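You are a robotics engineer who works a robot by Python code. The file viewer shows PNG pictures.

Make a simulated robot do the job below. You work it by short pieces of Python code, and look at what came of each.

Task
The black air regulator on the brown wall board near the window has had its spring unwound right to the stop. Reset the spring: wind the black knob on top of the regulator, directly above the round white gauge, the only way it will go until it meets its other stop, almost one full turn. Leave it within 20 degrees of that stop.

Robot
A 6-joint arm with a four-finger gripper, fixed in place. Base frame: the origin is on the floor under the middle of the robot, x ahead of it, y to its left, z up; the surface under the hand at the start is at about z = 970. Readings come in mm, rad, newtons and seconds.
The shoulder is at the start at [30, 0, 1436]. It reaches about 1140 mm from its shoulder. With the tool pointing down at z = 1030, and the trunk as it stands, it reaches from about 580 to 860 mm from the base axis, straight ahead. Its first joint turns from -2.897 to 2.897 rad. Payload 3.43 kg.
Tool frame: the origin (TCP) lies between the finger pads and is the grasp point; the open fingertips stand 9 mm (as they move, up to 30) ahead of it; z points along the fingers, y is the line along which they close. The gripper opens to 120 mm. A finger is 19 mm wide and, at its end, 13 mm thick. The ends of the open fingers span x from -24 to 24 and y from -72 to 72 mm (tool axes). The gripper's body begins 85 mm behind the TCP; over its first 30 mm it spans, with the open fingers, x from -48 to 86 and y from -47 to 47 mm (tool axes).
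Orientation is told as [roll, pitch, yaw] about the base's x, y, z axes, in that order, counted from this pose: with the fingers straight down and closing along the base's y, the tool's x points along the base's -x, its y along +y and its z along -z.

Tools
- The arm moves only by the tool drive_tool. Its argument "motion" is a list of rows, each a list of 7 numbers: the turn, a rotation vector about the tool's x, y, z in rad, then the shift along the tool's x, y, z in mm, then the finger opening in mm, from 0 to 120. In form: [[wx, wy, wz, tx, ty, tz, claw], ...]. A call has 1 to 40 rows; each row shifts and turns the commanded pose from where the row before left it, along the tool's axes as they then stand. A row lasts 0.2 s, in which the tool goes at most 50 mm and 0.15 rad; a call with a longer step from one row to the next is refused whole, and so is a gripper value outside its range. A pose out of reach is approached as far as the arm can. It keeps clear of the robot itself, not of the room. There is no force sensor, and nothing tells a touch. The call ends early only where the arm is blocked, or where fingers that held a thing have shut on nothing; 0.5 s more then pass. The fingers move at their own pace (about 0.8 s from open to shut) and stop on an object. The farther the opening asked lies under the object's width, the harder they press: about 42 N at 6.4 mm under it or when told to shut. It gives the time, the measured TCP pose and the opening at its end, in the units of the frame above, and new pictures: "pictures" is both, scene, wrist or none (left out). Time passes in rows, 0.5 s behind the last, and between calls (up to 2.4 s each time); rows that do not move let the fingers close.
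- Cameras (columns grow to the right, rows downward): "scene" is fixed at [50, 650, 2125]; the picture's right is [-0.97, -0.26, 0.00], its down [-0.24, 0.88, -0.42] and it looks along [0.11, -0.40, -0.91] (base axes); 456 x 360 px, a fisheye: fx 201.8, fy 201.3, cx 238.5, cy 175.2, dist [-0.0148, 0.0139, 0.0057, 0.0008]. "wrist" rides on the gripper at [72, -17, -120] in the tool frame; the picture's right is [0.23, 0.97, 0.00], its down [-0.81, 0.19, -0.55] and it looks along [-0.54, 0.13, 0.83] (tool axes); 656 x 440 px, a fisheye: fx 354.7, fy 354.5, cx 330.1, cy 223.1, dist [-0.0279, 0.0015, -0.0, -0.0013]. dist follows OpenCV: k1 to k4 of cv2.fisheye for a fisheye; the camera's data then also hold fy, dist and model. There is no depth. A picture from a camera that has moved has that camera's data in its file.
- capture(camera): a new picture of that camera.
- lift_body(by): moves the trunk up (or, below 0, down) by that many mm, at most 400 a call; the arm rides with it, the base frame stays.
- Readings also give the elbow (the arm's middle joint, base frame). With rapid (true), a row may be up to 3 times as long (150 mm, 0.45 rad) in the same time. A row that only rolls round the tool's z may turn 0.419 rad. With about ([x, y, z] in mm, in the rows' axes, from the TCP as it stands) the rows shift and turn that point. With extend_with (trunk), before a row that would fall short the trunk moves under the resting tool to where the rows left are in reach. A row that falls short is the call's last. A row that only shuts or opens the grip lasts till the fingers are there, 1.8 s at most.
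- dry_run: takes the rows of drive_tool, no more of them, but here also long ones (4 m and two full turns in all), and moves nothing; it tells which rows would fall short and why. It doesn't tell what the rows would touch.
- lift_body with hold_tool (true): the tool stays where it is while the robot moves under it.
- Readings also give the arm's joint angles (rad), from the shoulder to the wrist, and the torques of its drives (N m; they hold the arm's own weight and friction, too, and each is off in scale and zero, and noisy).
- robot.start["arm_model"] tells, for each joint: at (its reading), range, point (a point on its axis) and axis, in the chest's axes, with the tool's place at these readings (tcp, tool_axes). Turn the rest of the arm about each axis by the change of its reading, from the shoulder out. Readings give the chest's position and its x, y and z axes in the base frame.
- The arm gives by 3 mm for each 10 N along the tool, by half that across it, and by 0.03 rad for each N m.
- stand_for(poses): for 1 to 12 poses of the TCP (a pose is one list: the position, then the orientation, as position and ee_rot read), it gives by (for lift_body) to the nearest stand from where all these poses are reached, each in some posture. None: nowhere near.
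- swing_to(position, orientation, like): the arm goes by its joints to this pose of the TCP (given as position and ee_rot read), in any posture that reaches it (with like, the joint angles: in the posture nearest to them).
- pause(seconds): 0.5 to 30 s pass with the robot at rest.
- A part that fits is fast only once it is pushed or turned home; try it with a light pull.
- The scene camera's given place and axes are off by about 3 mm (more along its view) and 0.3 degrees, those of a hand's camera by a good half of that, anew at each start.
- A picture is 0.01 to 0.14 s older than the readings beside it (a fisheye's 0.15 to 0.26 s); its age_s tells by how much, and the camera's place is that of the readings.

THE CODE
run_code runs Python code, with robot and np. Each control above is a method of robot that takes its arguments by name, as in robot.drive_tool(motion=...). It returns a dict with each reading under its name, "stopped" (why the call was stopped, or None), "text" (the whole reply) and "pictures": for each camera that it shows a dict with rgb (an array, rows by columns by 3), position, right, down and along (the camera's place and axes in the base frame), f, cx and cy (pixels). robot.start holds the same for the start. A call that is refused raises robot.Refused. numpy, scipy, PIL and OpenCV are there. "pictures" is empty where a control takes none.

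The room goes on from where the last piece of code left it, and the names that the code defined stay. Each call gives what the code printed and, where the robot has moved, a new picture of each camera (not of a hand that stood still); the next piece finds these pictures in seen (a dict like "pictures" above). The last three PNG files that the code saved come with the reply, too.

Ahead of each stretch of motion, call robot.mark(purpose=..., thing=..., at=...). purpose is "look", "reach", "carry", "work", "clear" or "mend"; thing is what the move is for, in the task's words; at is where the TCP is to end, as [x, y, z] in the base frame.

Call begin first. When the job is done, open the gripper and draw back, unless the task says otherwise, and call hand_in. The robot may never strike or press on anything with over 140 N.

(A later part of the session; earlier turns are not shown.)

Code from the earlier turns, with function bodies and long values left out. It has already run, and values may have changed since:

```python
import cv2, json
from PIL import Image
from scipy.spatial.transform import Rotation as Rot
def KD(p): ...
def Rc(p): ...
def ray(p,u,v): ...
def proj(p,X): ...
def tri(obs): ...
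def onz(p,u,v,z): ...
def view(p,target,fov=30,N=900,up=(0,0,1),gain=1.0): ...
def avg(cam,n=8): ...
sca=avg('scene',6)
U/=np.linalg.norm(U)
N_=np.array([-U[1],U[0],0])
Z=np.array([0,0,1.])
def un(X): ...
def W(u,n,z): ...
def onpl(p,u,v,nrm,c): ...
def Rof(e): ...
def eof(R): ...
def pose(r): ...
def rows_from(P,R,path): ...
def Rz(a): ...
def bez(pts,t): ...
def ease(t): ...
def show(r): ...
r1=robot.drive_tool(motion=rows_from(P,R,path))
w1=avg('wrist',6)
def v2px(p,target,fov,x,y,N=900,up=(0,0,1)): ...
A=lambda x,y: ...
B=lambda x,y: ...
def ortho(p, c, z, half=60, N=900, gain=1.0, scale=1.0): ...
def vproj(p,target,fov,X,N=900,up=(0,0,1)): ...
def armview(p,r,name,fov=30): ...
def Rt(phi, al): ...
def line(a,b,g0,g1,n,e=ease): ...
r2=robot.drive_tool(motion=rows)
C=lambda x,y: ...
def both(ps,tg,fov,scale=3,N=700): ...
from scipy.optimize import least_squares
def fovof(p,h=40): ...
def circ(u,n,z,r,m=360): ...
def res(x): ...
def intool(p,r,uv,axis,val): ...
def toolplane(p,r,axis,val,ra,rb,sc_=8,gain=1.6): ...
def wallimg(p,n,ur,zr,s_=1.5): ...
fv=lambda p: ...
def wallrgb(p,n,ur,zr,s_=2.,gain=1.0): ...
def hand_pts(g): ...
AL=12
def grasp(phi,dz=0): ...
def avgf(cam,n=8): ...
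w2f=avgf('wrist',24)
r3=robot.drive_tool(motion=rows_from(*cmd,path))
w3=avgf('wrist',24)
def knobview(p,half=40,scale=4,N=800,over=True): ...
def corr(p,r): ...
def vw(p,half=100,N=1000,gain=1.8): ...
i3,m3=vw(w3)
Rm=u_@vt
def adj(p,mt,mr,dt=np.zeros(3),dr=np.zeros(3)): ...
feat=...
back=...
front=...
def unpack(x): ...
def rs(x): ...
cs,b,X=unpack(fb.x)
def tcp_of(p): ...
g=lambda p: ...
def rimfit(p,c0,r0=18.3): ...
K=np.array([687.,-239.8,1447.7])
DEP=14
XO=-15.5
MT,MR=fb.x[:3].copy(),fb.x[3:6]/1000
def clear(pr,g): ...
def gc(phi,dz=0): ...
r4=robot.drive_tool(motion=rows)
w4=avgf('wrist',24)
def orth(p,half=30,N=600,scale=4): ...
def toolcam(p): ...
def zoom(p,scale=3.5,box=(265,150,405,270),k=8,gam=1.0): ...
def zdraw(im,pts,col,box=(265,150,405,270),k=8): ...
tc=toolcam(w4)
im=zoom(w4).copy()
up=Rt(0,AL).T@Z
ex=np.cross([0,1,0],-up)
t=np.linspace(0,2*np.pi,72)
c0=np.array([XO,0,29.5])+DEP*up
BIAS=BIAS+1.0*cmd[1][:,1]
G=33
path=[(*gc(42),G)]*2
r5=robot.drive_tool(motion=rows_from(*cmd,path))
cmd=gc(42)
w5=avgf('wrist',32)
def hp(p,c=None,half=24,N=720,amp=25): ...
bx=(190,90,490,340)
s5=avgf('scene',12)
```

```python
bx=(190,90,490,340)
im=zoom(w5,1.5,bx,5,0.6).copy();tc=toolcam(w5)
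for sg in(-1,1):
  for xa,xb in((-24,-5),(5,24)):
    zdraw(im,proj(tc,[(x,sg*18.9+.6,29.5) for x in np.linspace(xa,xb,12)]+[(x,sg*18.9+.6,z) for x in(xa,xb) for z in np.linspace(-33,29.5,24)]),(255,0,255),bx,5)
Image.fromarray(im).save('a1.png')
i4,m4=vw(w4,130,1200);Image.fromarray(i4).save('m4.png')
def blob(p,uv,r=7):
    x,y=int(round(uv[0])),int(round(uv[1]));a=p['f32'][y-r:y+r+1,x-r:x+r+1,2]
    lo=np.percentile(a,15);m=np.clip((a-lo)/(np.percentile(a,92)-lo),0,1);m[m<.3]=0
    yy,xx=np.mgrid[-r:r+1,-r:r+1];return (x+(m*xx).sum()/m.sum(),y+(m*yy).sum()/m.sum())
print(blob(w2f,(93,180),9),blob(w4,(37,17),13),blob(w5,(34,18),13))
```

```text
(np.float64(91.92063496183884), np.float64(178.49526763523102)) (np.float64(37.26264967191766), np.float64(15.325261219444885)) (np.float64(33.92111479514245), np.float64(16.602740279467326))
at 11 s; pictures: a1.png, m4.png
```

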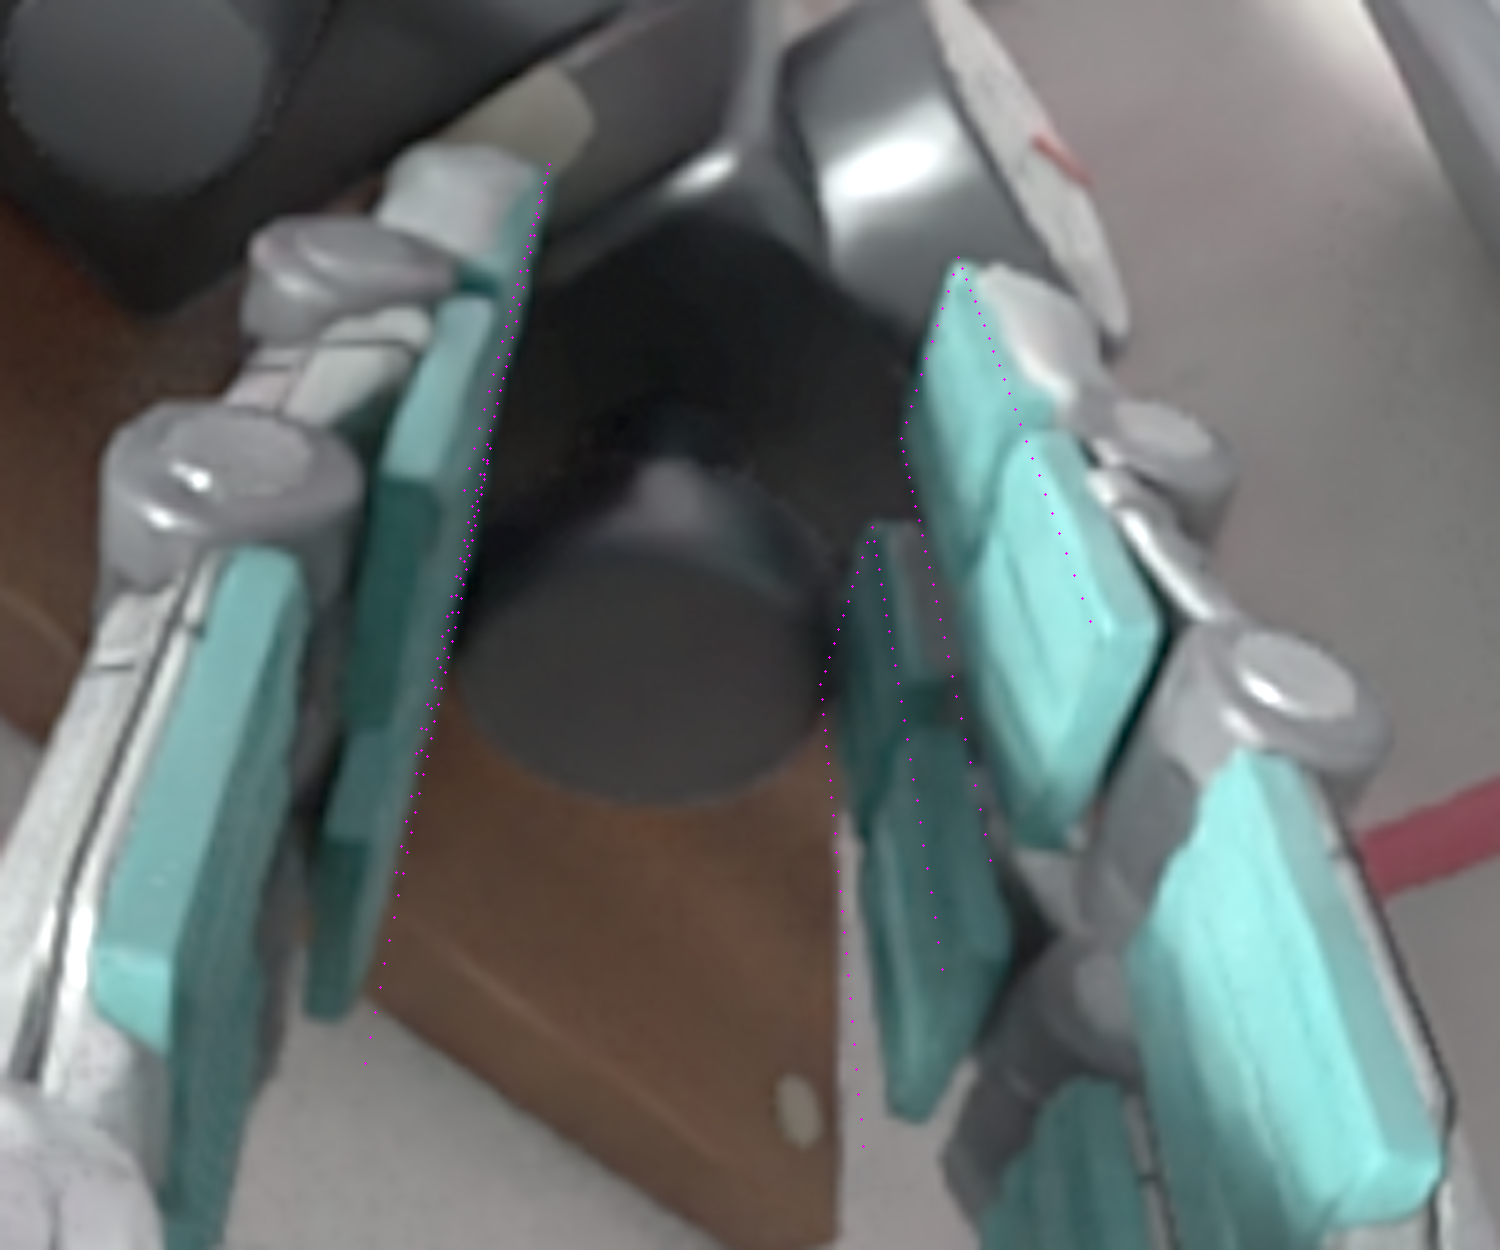

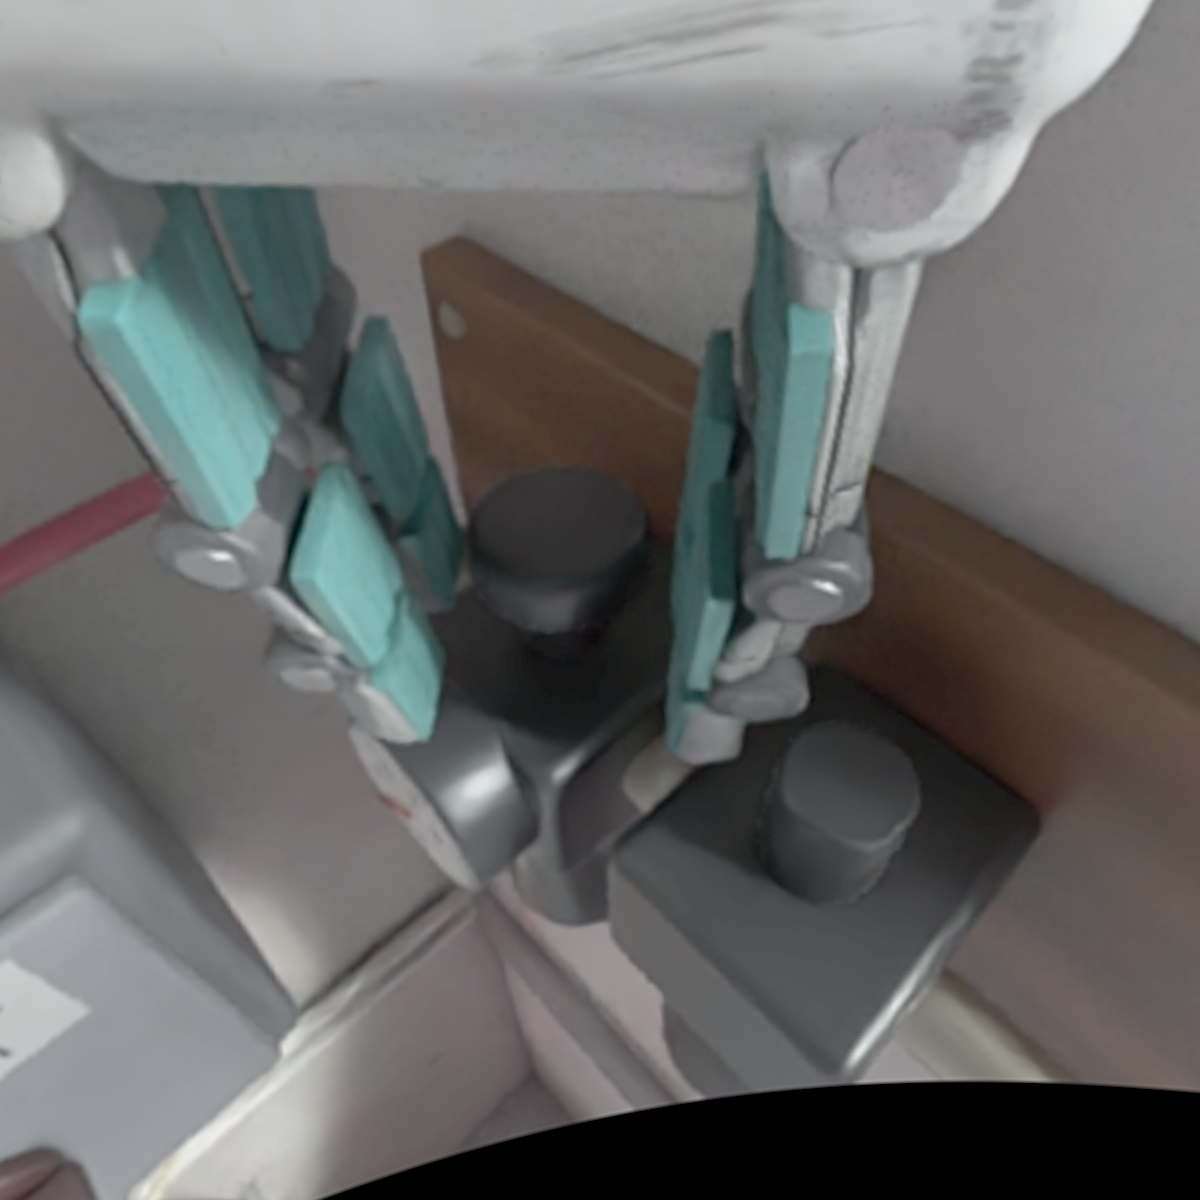

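```python
def avgpose(p,r):
    q=dict(p);a,Rr=tcp_of(p);q['position']=p['position']+0.5*(np.array(r['position'])-a);return q
def o2px(c,Kc,x,y,half=30,N=600): return tuple(proj(c,W(Kc[0]-(x-N/2)*2*half/N,Kc[1]+(y-N/2)*2*half/N,Kc[2]))[0])
Kold=[686.6,-238.7,1448.]
feat['knob']=[(0,o2px(cs[0],Kold,295,288),.5),(1,o2px(cs[1],Kold,298,287),.5),(2,o2px(cs[2],Kold,291,289),.5),(4,o2px(adj(w4,MT,MR),K,294,306),.5)]
feat['small']+=[(4,m4(849,781),.5)];feat['body_fr']+=[(4,m4(553,779),1)];feat['lub_fl']+=[(4,m4(617,850),1)]
feat['lub_fr']+=[(4,m4(843,1066),1)];feat['lub_bl']+=[(4,m4(822,665),1)];feat['lub_br']+=[(4,m4(1040,820),1)]
feat['tip']+=[(4,m4(381,797),1)];feat['tail']+=[(4,m4(411,818),1)];feat['screwL']+=[(4,m4(451,320),.7)]
feat['screwR']+=[(4,(74/2-.25,33/2-.25),.7)]
feat['lab']+=[(4,(1069/2-.25,207/2-.25),1)];feat['lab2']+=[(4,(1027/2-.25,160/2-.25),1)];feat['sw_corner']+=[(4,(902/2-.25,112/2-.25),1.5)]
feat['floorc']=[(2,m3(437,948),1),(4,m4(533,1075),1),(0,(768/2,143/2),1.5)]
back+=[(4,m4(480,246)),(4,m4(695,367)),(4,m4(880,470)),(4,m4(1195,645))]
front+=[(4,m4(600,364)),(4,m4(680,412)),(4,m4(1000,598)),(4,m4(1190,709))]
cams=[avgpose(w1,r1),avgpose(w2f,r2),avgpose(w3,r3),sca,avgpose(w4,r4)]
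def BA():
    names=list(feat);X0=np.concatenate([tri([(cams[i],uv) for i,uv,_ in feat[k_]])[0] for k_ in names]);nc=len(cams);o_=6+6*nc
    def unpack(x):
        mt,mr=x[:3],x[3:6]/1000;cs=[]
        for i,p in enumerate(cams):
            d=x[6+6*i:12+6*i];cs.append(adj(p,mt*(i!=3),mr*(i!=3),d[:3],d[3:]/1000))
        return cs,x[o_:o_+4],x[o_+4:].reshape(-1,3)
    def rs(x):
        cs,b,X=unpack(x);o=[(x[:3]-[0,0.6,-1.5])/[1.,0.6,1.],x[3:6]/3]
        for i in range(nc): o.append(x[6+6*i:12+6*i]/([.6]*3+[1.5]*3 if i!=3 else [3]*3+[5]*3))
        for k_,Xk in zip(names,X):
            for i,uv,sg in feat[k_]: o.append((proj(cs[i],Xk)[0]-uv)/sg)
        for L,nn in((back,b[0]),(front,b[1])):
            for i,uv in L:
                Y=onz(cs[i],*uv,b[2]);o.append([(Y@N_-nn-b[3]*(Y@U-688)/1000)/0.6])
        for k_ in('screwL','screwR'):
            Y=X[names.index(k_)];o.append([(Y@N_-b[1]-2-b[3]*(Y@U-688)/1000)/1.5])
        return np.concatenate(o)
    f=least_squares(rs,np.r_[np.zeros(o_),-296,-282,1452,0,X0],loss='soft_l1',f_scale=1.5);cs,b,X=unpack(f.x)
    print(2*f.cost,len(f.fun)-len(f.x));print(f.x[:o_].reshape(-1,6).round(2),b.round(1))
    for k_,Xk in zip(names,X): print(k_,un(Xk))
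    return f,cs,dict(zip(names,X))
f2,cs2,XX=BA()
Rtool=Rc(cs2[4])@(Rot.from_rotvec(f2.x[3:6]/1000).as_matrix()@Rm).T
print('knob in tool 4',Rtool.T@(XX['knob']-cs2[4]['position'])+[72,-17,-120]+f2.x[:3],'planned',c0)
```

```text
73.6741328623126 77
[[ 1.76  0.45 -1.64  0.27  1.17 -1.26]
 [ 0.16  1.07 -0.21  1.17  0.42  0.89]
 [-0.05 -0.01 -0.12 -0.21  0.06  0.17]
 [ 0.12 -0.4  -0.32 -0.24 -0.05 -1.13]
 [-0.74  0.36 -0.9   1.61  3.22 -0.12]
 [-0.2  -0.36  0.95  0.01 -0.61  0.22]] [-294.4 -280.3 1451.2    3. ]
knob [ 687.5 -239.4 1446.8]
small [ 615.3 -241.9 1433.3]
body_fr [ 661.2 -212.4 1411.8]
lub_fl [ 642.2 -212.7 1405.1]
lub_fr [ 588.9 -212.6 1408.6]
lub_bl [ 642.  -278.  1407.2]
lub_br [ 588.4 -279.5 1405.7]
tip [ 700.8 -189.7 1377.7]
tail [ 685.1 -189.9 1390.7]
screwL [ 776.6 -277.7 1437.1]
screwR [ 514.1 -278.8 1436.7]
sw_corner [ 783.9 -124.9 1100.9]
lab [ 769.6  -92.2 1311.9]
lab2 [ 766.6  -92.9 1266.8]
wc [ 907.7 -294.9  781.9]
floorc [ 954.2 -322.7 -329.6]
knob in tool 4 [-18.85711344   1.02295117  19.15048485] planned [-18.41076367   0.          15.80593359]
at 11 s; pictures: none, as the robot has not moved
```

```python
AX=cmd[0]+cmd[1]@np.array([-20,0,20.]);print(un(AX))
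phi=42.
def about(c,deg,ax=None):
    ax=AX if ax is None else ax;Q=Rz(np.radians(deg));return ax+Q@(c[0]-ax),Q@c[1]
log=[]
def rep(r):
    P,R=pose(r);e=Rot.from_matrix(R@cmd[1].T).as_rotvec()
    print('phi %.1f'%phi,'stop',r['stopped'],'w',r['width'],'rot err',np.degrees(e).round(2),'pos err tool',(cmd[1].T@(P-cmd[0])).round(1),'tq',r['joint torques']);log.append((phi,r))
def turn(steps,g):
    global cmd,phi
    path=[(*about(cmd,a),g) for a in np.cumsum(steps)]
    r=robot.drive_tool(motion=rows_from(*cmd,path));cmd=path[-1][:2];phi+=sum(steps);rep(r);return r
robot.mark(purpose='work',thing='black knob on top of the regulator',at=about(cmd,-92)[0].round().tolist())
r6=turn([-3,-5,-4],G)
w6=avgf('wrist',32)
Image.fromarray(np.hstack([zoom(w5,4,k=6),zoom(w6,4,k=6)])).save('v.png')
```

```text
[ 690.9 -242.1 1442.9]
phi 30.0 stop None w 37.8 rot err [-0.29 -0.01  0.18] pos err tool [ 1.4 -0.3 -2.7] tq [1.76, -26.7, 0.07, -11.32, -1.16, -0.05, 0.13]
at 12 s; pictures: scene, wrist, v.png
```

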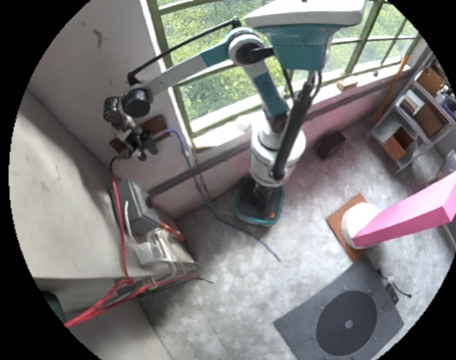

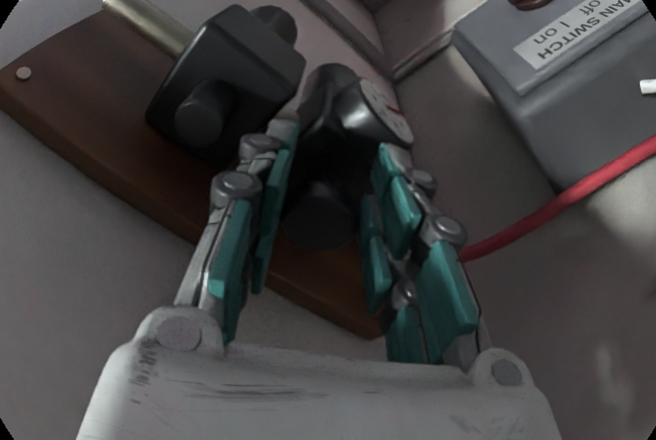

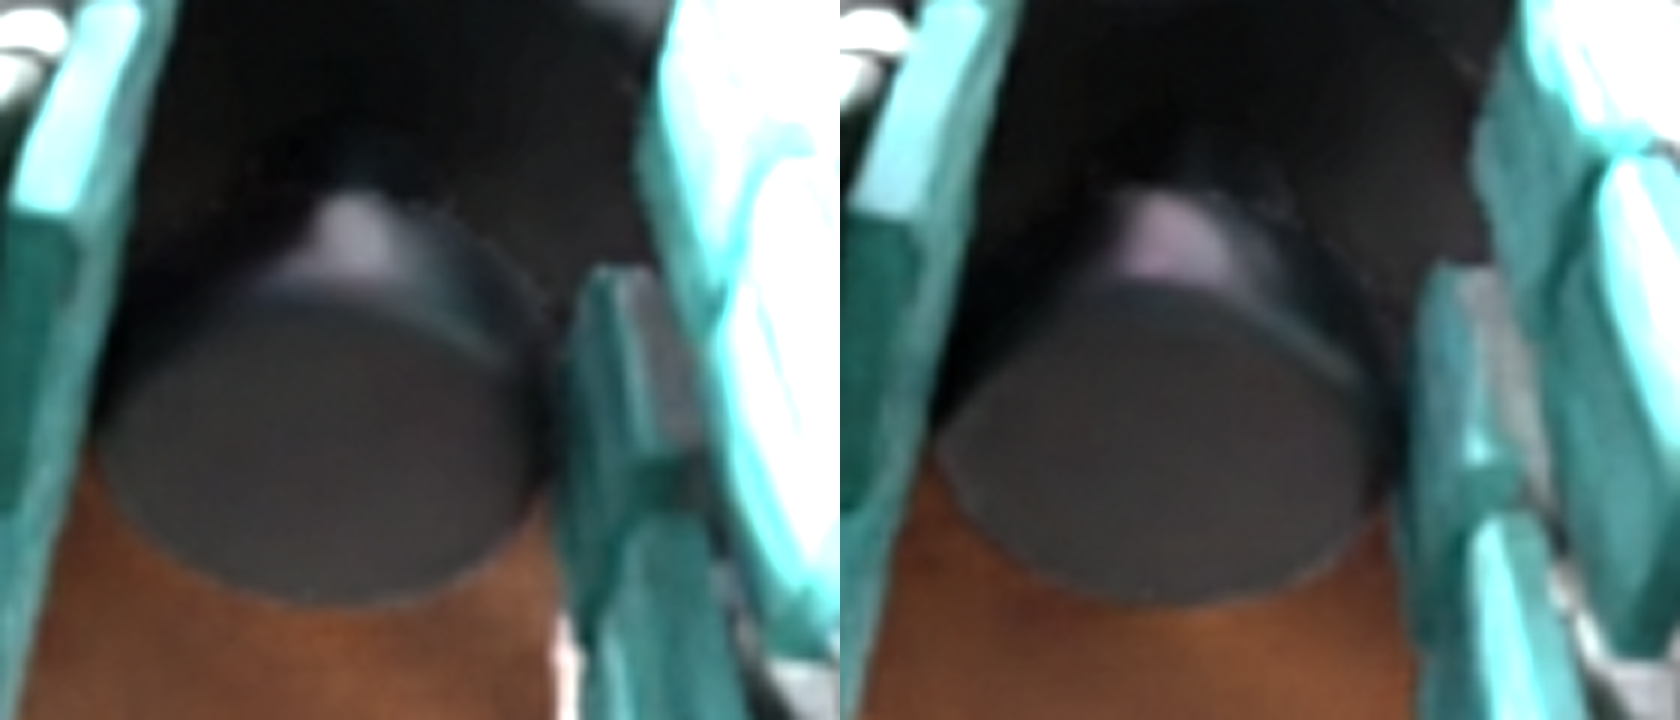

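```python
def speck(p,box=(275,172,370,215),k=14,amp=45):
    a=p['f32'].mean(2);a=a-cv2.GaussianBlur(a,(0,0),1.3)
    a=cv2.resize(a[box[1]:box[3],box[0]:box[2]],None,fx=k,fy=k,interpolation=cv2.INTER_CUBIC)
    return np.clip(100+a*amp,0,255).astype(np.uint8)
Image.fromarray(np.vstack([speck(w5),speck(w6)])).save('v.png')
```

```text
at 12 s; pictures: v.png
```

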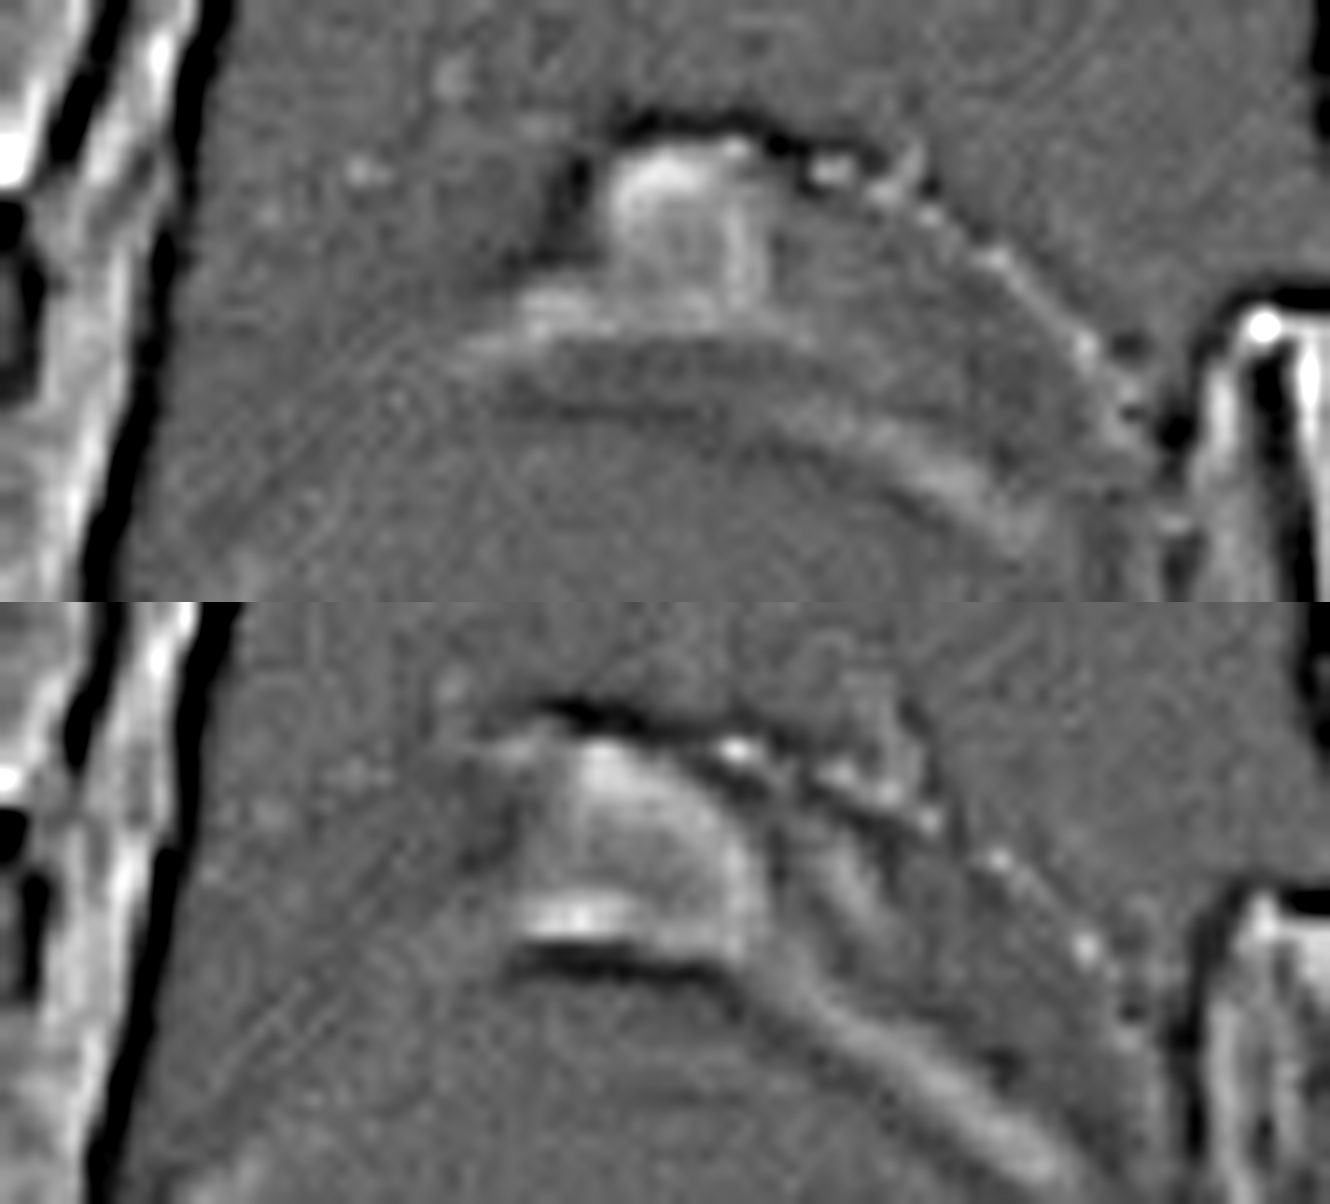

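```python
AX=W(690.4,-241.6,1443)
r7=turn([-5]+[-8.4]*8+[-5.3,-2.5],G)
w7=avgf('wrist',32)
Image.fromarray(np.vstack([speck(w6),speck(w7)])).save('v.png')
Image.fromarray((255*(w7['f32']/255)**0.7).astype(np.uint8)).resize((1312,880),Image.LANCZOS).save('w.png')
```

```text
phi -50.0 stop None w 37.8 rot err [-0.2   0.07  0.13] pos err tool [ 0.4 -1.7 -3.1] tq [2.11, -31.39, 0.1, -10.44, -1.48, 0.52, 0.21]
at 16 s; pictures: scene, wrist, v.png, w.png
```

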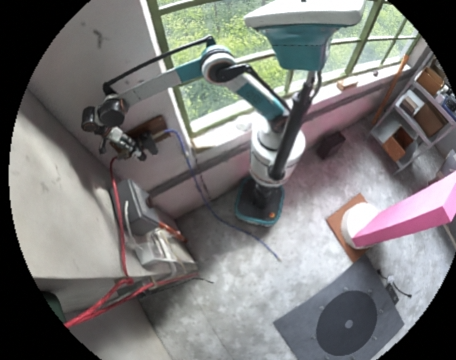

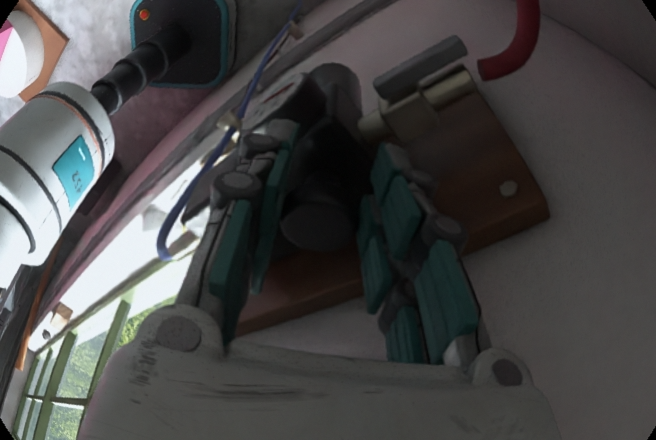

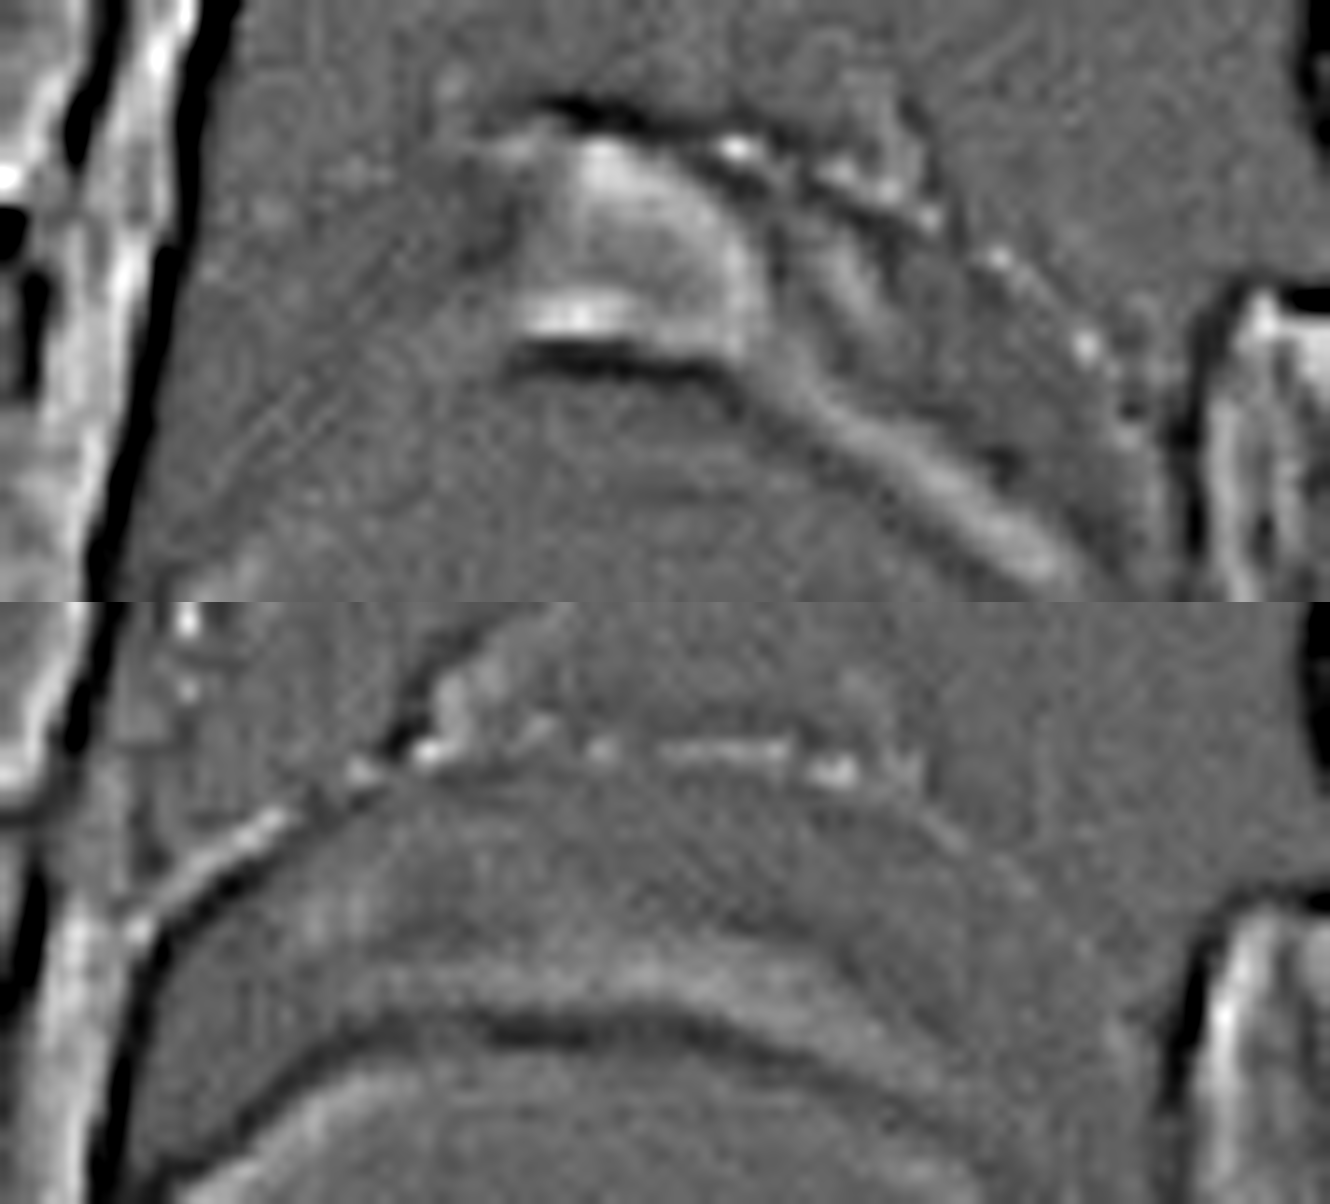

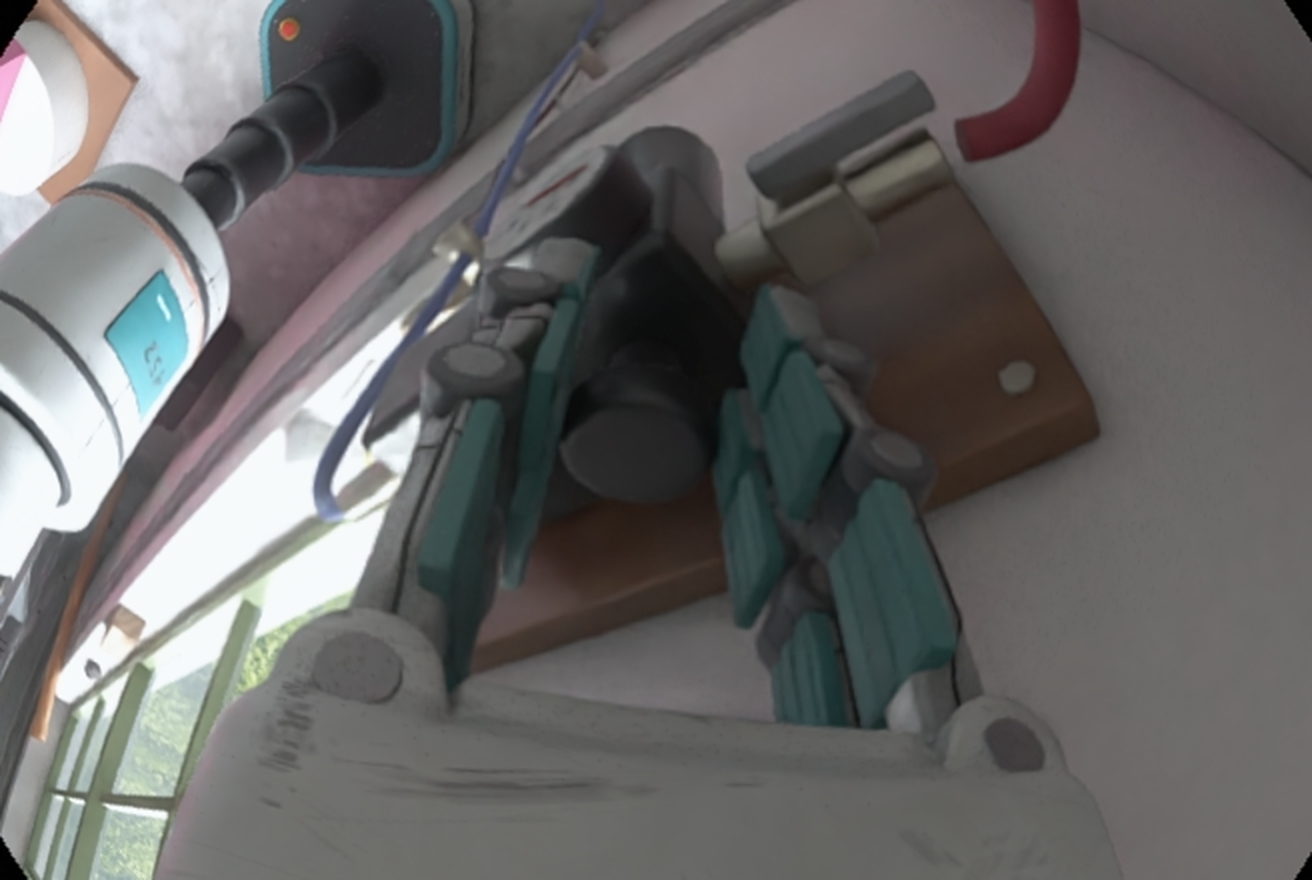

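```python
robot.mark(purpose='reach',thing='black knob on top of the regulator',at=about(cmd,92)[0].round().tolist())
r8=turn([0],45)
w8=avgf('wrist',32)
Image.fromarray(np.vstack([speck(w7),speck(w8)])).save('v.png')
BACK=[4,7]+[8.5]*8+[7,4,2];print(sum(BACK))
assert r8['width']>43
r9=turn(BACK,45)
w9=avgf('wrist',16)
Image.fromarray(np.hstack([zoom(w8,5,k=4),zoom(w9,4,k=4),zoom(w4,4,k=4)])).save('w.png')
```

```text
phi -50.0 stop None w 45.2 rot err [-0.32  0.03  0.02] pos err tool [-0.8 -1.3 -1.4] tq [1.2, -29.82, -0.31, -11.34, -0.58, 0.15, 0.2]
92.0
phi 42.0 stop None w 45.2 rot err [-0.23 -0.13 -0.06] pos err tool [ 1.7 -0.2 -2.1] tq [0.97, -25.28, -0.27, -11.37, -0.35, -0.76, 0.18]
at 19 s; pictures: scene, wrist, v.png, w.png
```

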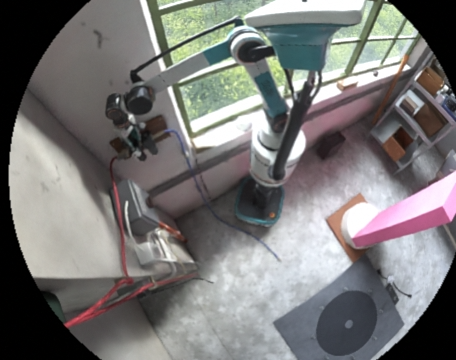

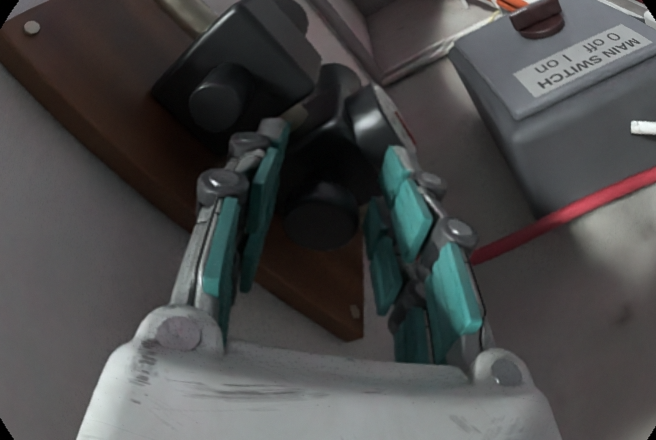

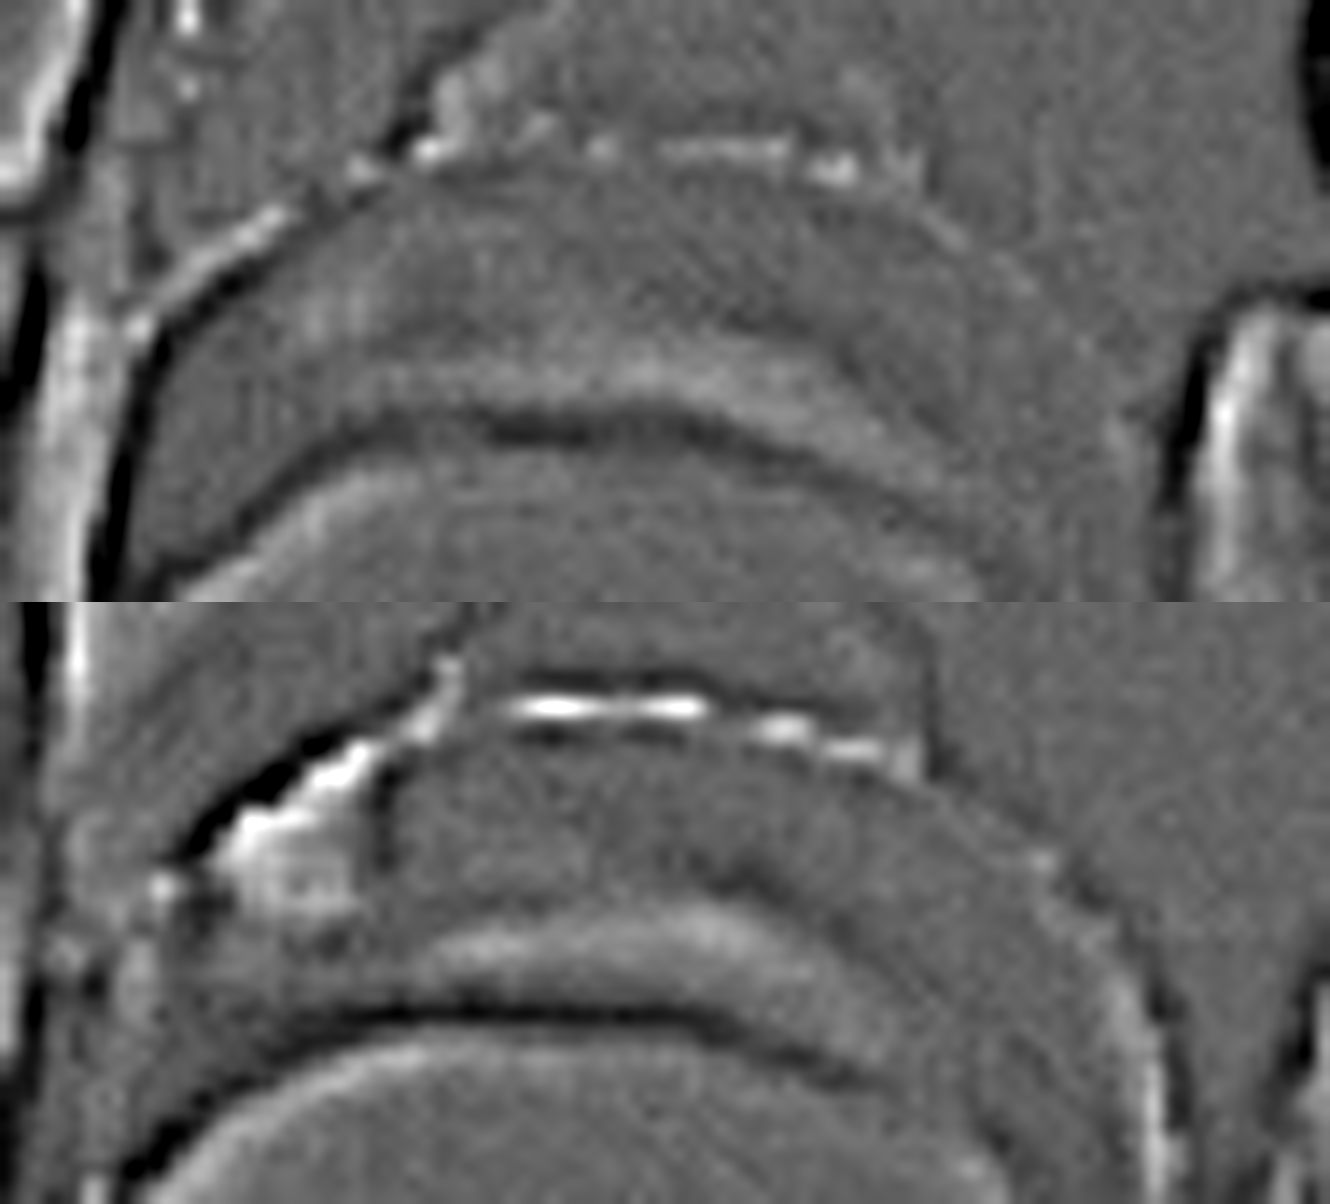

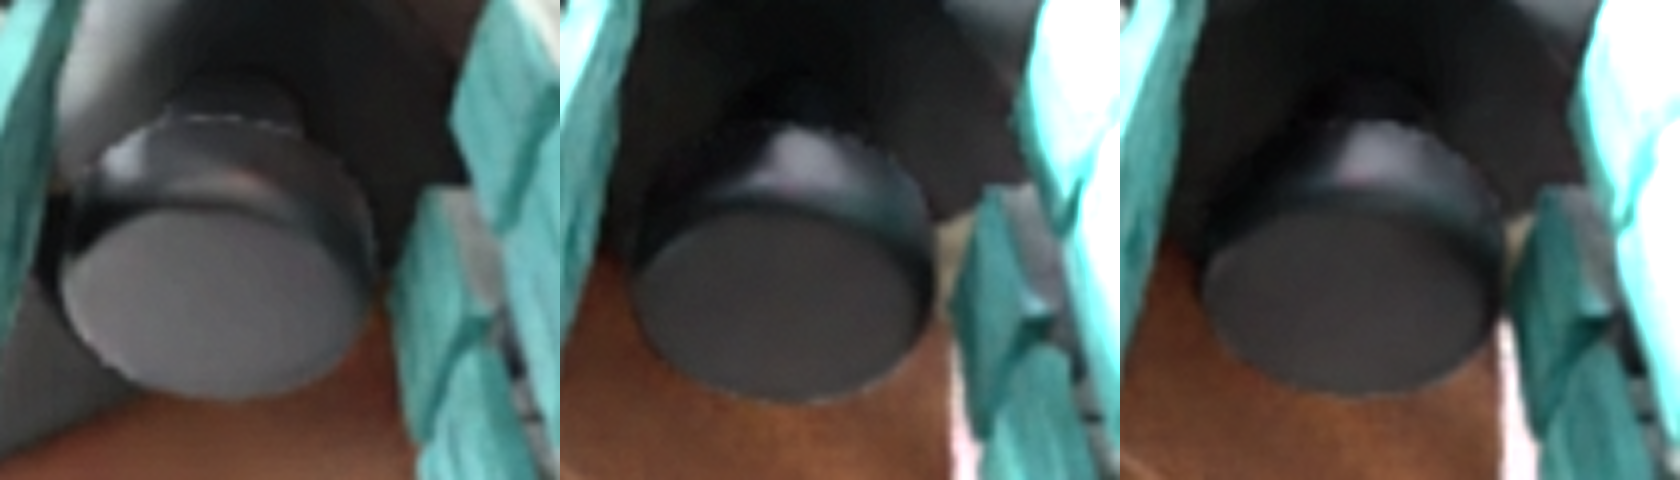

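```python
def gauge(p,n=-190,k=6):
    c=adj(p,f2.x[:3],f2.x[3:6]/1000);c['rgb']=p.get('f32',p['rgb'])
    return wallrgb(c,n,(653,723),(1355,1425),k,1.5)
Image.fromarray(np.vstack([np.hstack([gauge(p) for p in ps]) for ps in((w1,w2f,w4,w5),(w6,w7,w8,w9))])).save('v.png')
bx=(340,70,430,165)
Image.fromarray(np.hstack([zoom(p,1.5,bx,6) for p in(w4,w5,w9)])).save('w.png')
```

```text
at 19 s; pictures: v.png, w.png
```

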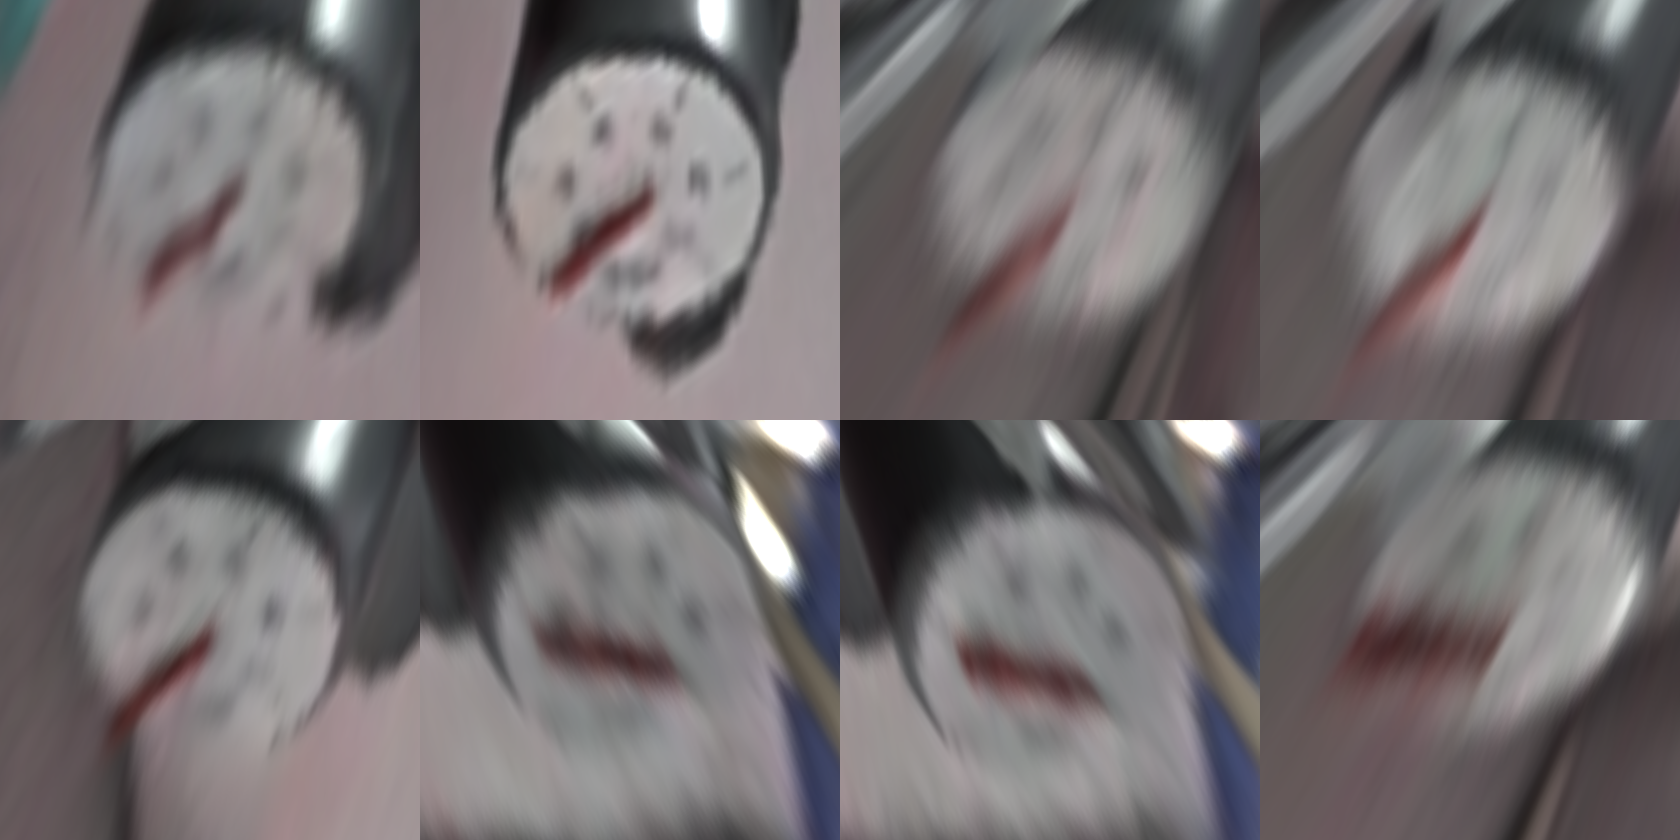

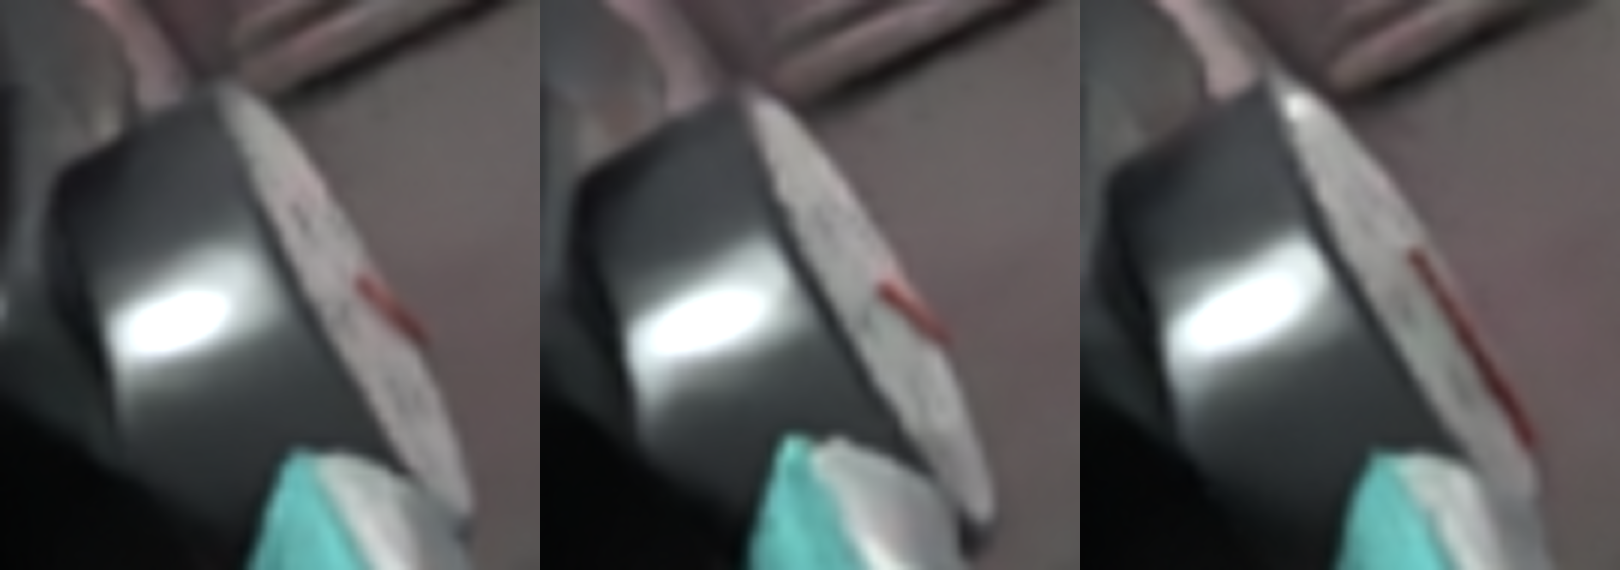

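```python
def needle(p,n=-189.5):
    c=adj(p,f2.x[:3],f2.x[3:6]/1000);a=p['f32']
    cx,cy=proj(c,W(688,n,1388))[0];x0,y0=int(cx)-42,int(cy)-42
    sub=a[y0:y0+85,x0:x0+85];red=(sub[...,0]-sub[...,1])/(sub.sum(2)+20)
    t=np.linspace(0,2*np.pi,60);ring=proj(c,W(688,n,1388)+24*(np.cos(t)[:,None]*U+np.sin(t)[:,None]*Z))-[x0,y0]
    mk=np.zeros(red.shape,np.uint8);cv2.fillConvexPoly(mk,ring.round().astype(np.int32),1);mk=cv2.dilate(mk,np.ones((7,7),np.uint8))
    red=red*mk;wt=np.clip(red-0.5*red.max(),0,None);yy,xx=np.nonzero(wt);w_=wt[yy,xx]
    Q=np.c_[xx+x0,yy+y0].astype(float);m=np.average(Q,0,w_);Cv=np.cov((Q-m).T,aweights=w_);ev,evec=np.linalg.eigh(Cv);d=evec[:,1]*np.sqrt(3*ev[1])
    A_,B_=[un(onpl(c,*(m+sg*d),N_,n)) for sg in(1,-1)]
    v=onpl(c,*(m+d),N_,n)-onpl(c,*(m-d),N_,n)
    return round(float(np.degrees(np.arctan2(-(v@U),v[2]))%180),1),A_,B_
for nm,p in dict(w2=w2f,w5=w5,w6=w6,w7=w7,w8=w8,w9=w9).items(): print(nm,needle(p))
FWD=[-3,-6]+[-8.5]*8+[-7.5,-5,-2.5];print(sum(FWD))
robot.mark(purpose='work',thing='black knob on top of the regulator',at=about(cmd,-92)[0].round().tolist())
r10=turn([0]+FWD,G)
w10=avgf('wrist',16);print(needle(w10))
Image.fromarray(np.hstack([gauge(p) for p in(w2f,w7,w10)])).save('v.png')
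```

```text
w2 (46.0, array([ 687.1, -189.5, 1391.8]), array([ 699.8, -189.5, 1379.6]))
w5 (45.8, array([ 686. , -189.5, 1388.5]), array([ 702.5, -189.5, 1372.4]))
w6 (48.2, array([ 688. , -189.5, 1389.4]), array([ 703.4, -189.5, 1375.7]))
w7 (101.8, array([ 685. , -189.5, 1386.3]), array([ 699.1, -189.5, 1389.2]))
w8 (103.2, array([ 688.6, -189.5, 1383.6]), array([ 703.7, -189.5, 1387.2]))
w9 (94.5, array([ 707.6, -189.5, 1390.2]), array([ 690.7, -189.5, 1388.9]))
-92.0
phi -50.0 stop None w 37.6 rot err [ 0.24 -0.14 -0.07] pos err tool [-0.4 -2.4 -2.3] tq [2.29, -31.13, 0.33, -11.94, -1.11, 0.85, 0.09]
(159.1, array([ 690.9, -189.5, 1395.3]), array([ 685.9, -189.5, 1382.3]))
at 24 s; pictures: scene, wrist, v.png
```

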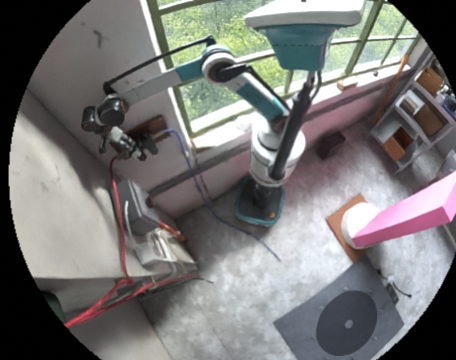

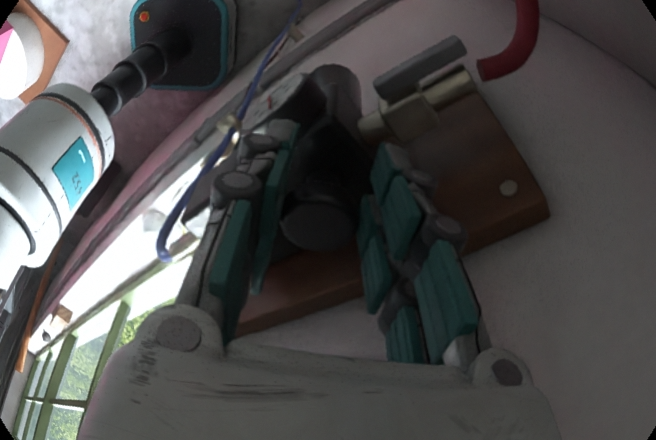

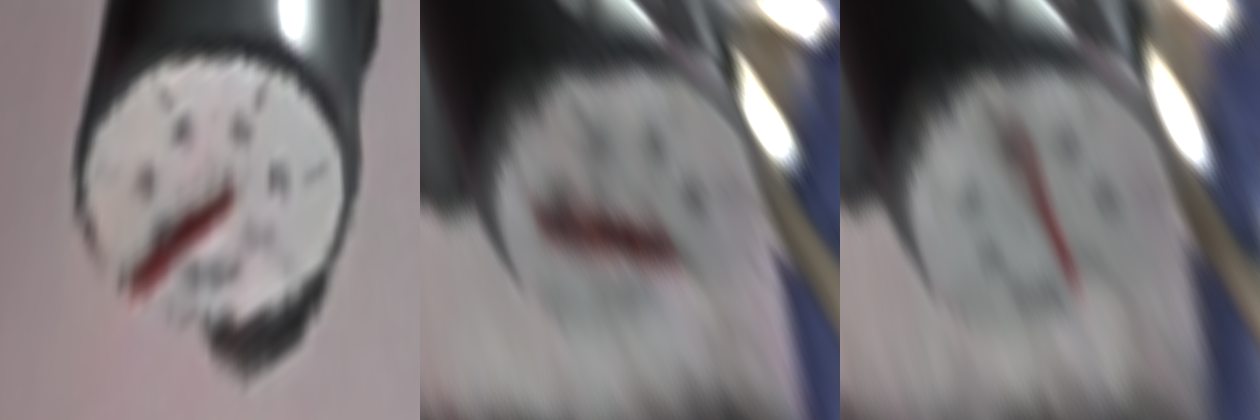

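```python
robot.mark(purpose='reach',thing='black knob on top of the regulator',at=about(cmd,92)[0].round().tolist())
r11=turn([0]+BACK,45)
assert r11['stopped'] is None
w11=avgf('wrist',8)
robot.mark(purpose='work',thing='black knob on top of the regulator',at=about(cmd,-92)[0].round().tolist())
r12=turn([0]+FWD,G)
w12=avgf('wrist',16);print(needle(w11),needle(w12))
Image.fromarray(np.hstack([gauge(p) for p in(w7,w10,w11,w12)])).save('v.png')
```

```text
phi 42.0 stop None w 45.1 rot err [-0.29 -0.24  0.1 ] pos err tool [ 2.2  1.3 -1.7] tq [0.95, -24.74, 0.17, -11.59, -0.34, -0.55, 0.21]
phi -50.0 stop None w 37.5 rot err [0.09 0.05 0.24] pos err tool [ 0.4 -0.4 -1.5] tq [2.24, -32.37, 0.36, -11.35, -1.39, 0.3, 0.05]
(166.4, array([ 693.6, -189.5, 1396.1]), array([ 690.3, -189.5, 1382.5])) (40.3, array([ 677.2, -189.5, 1398.5]), array([ 689.5, -189.5, 1384. ]))
at 33 s; pictures: scene, wrist, v.png
```

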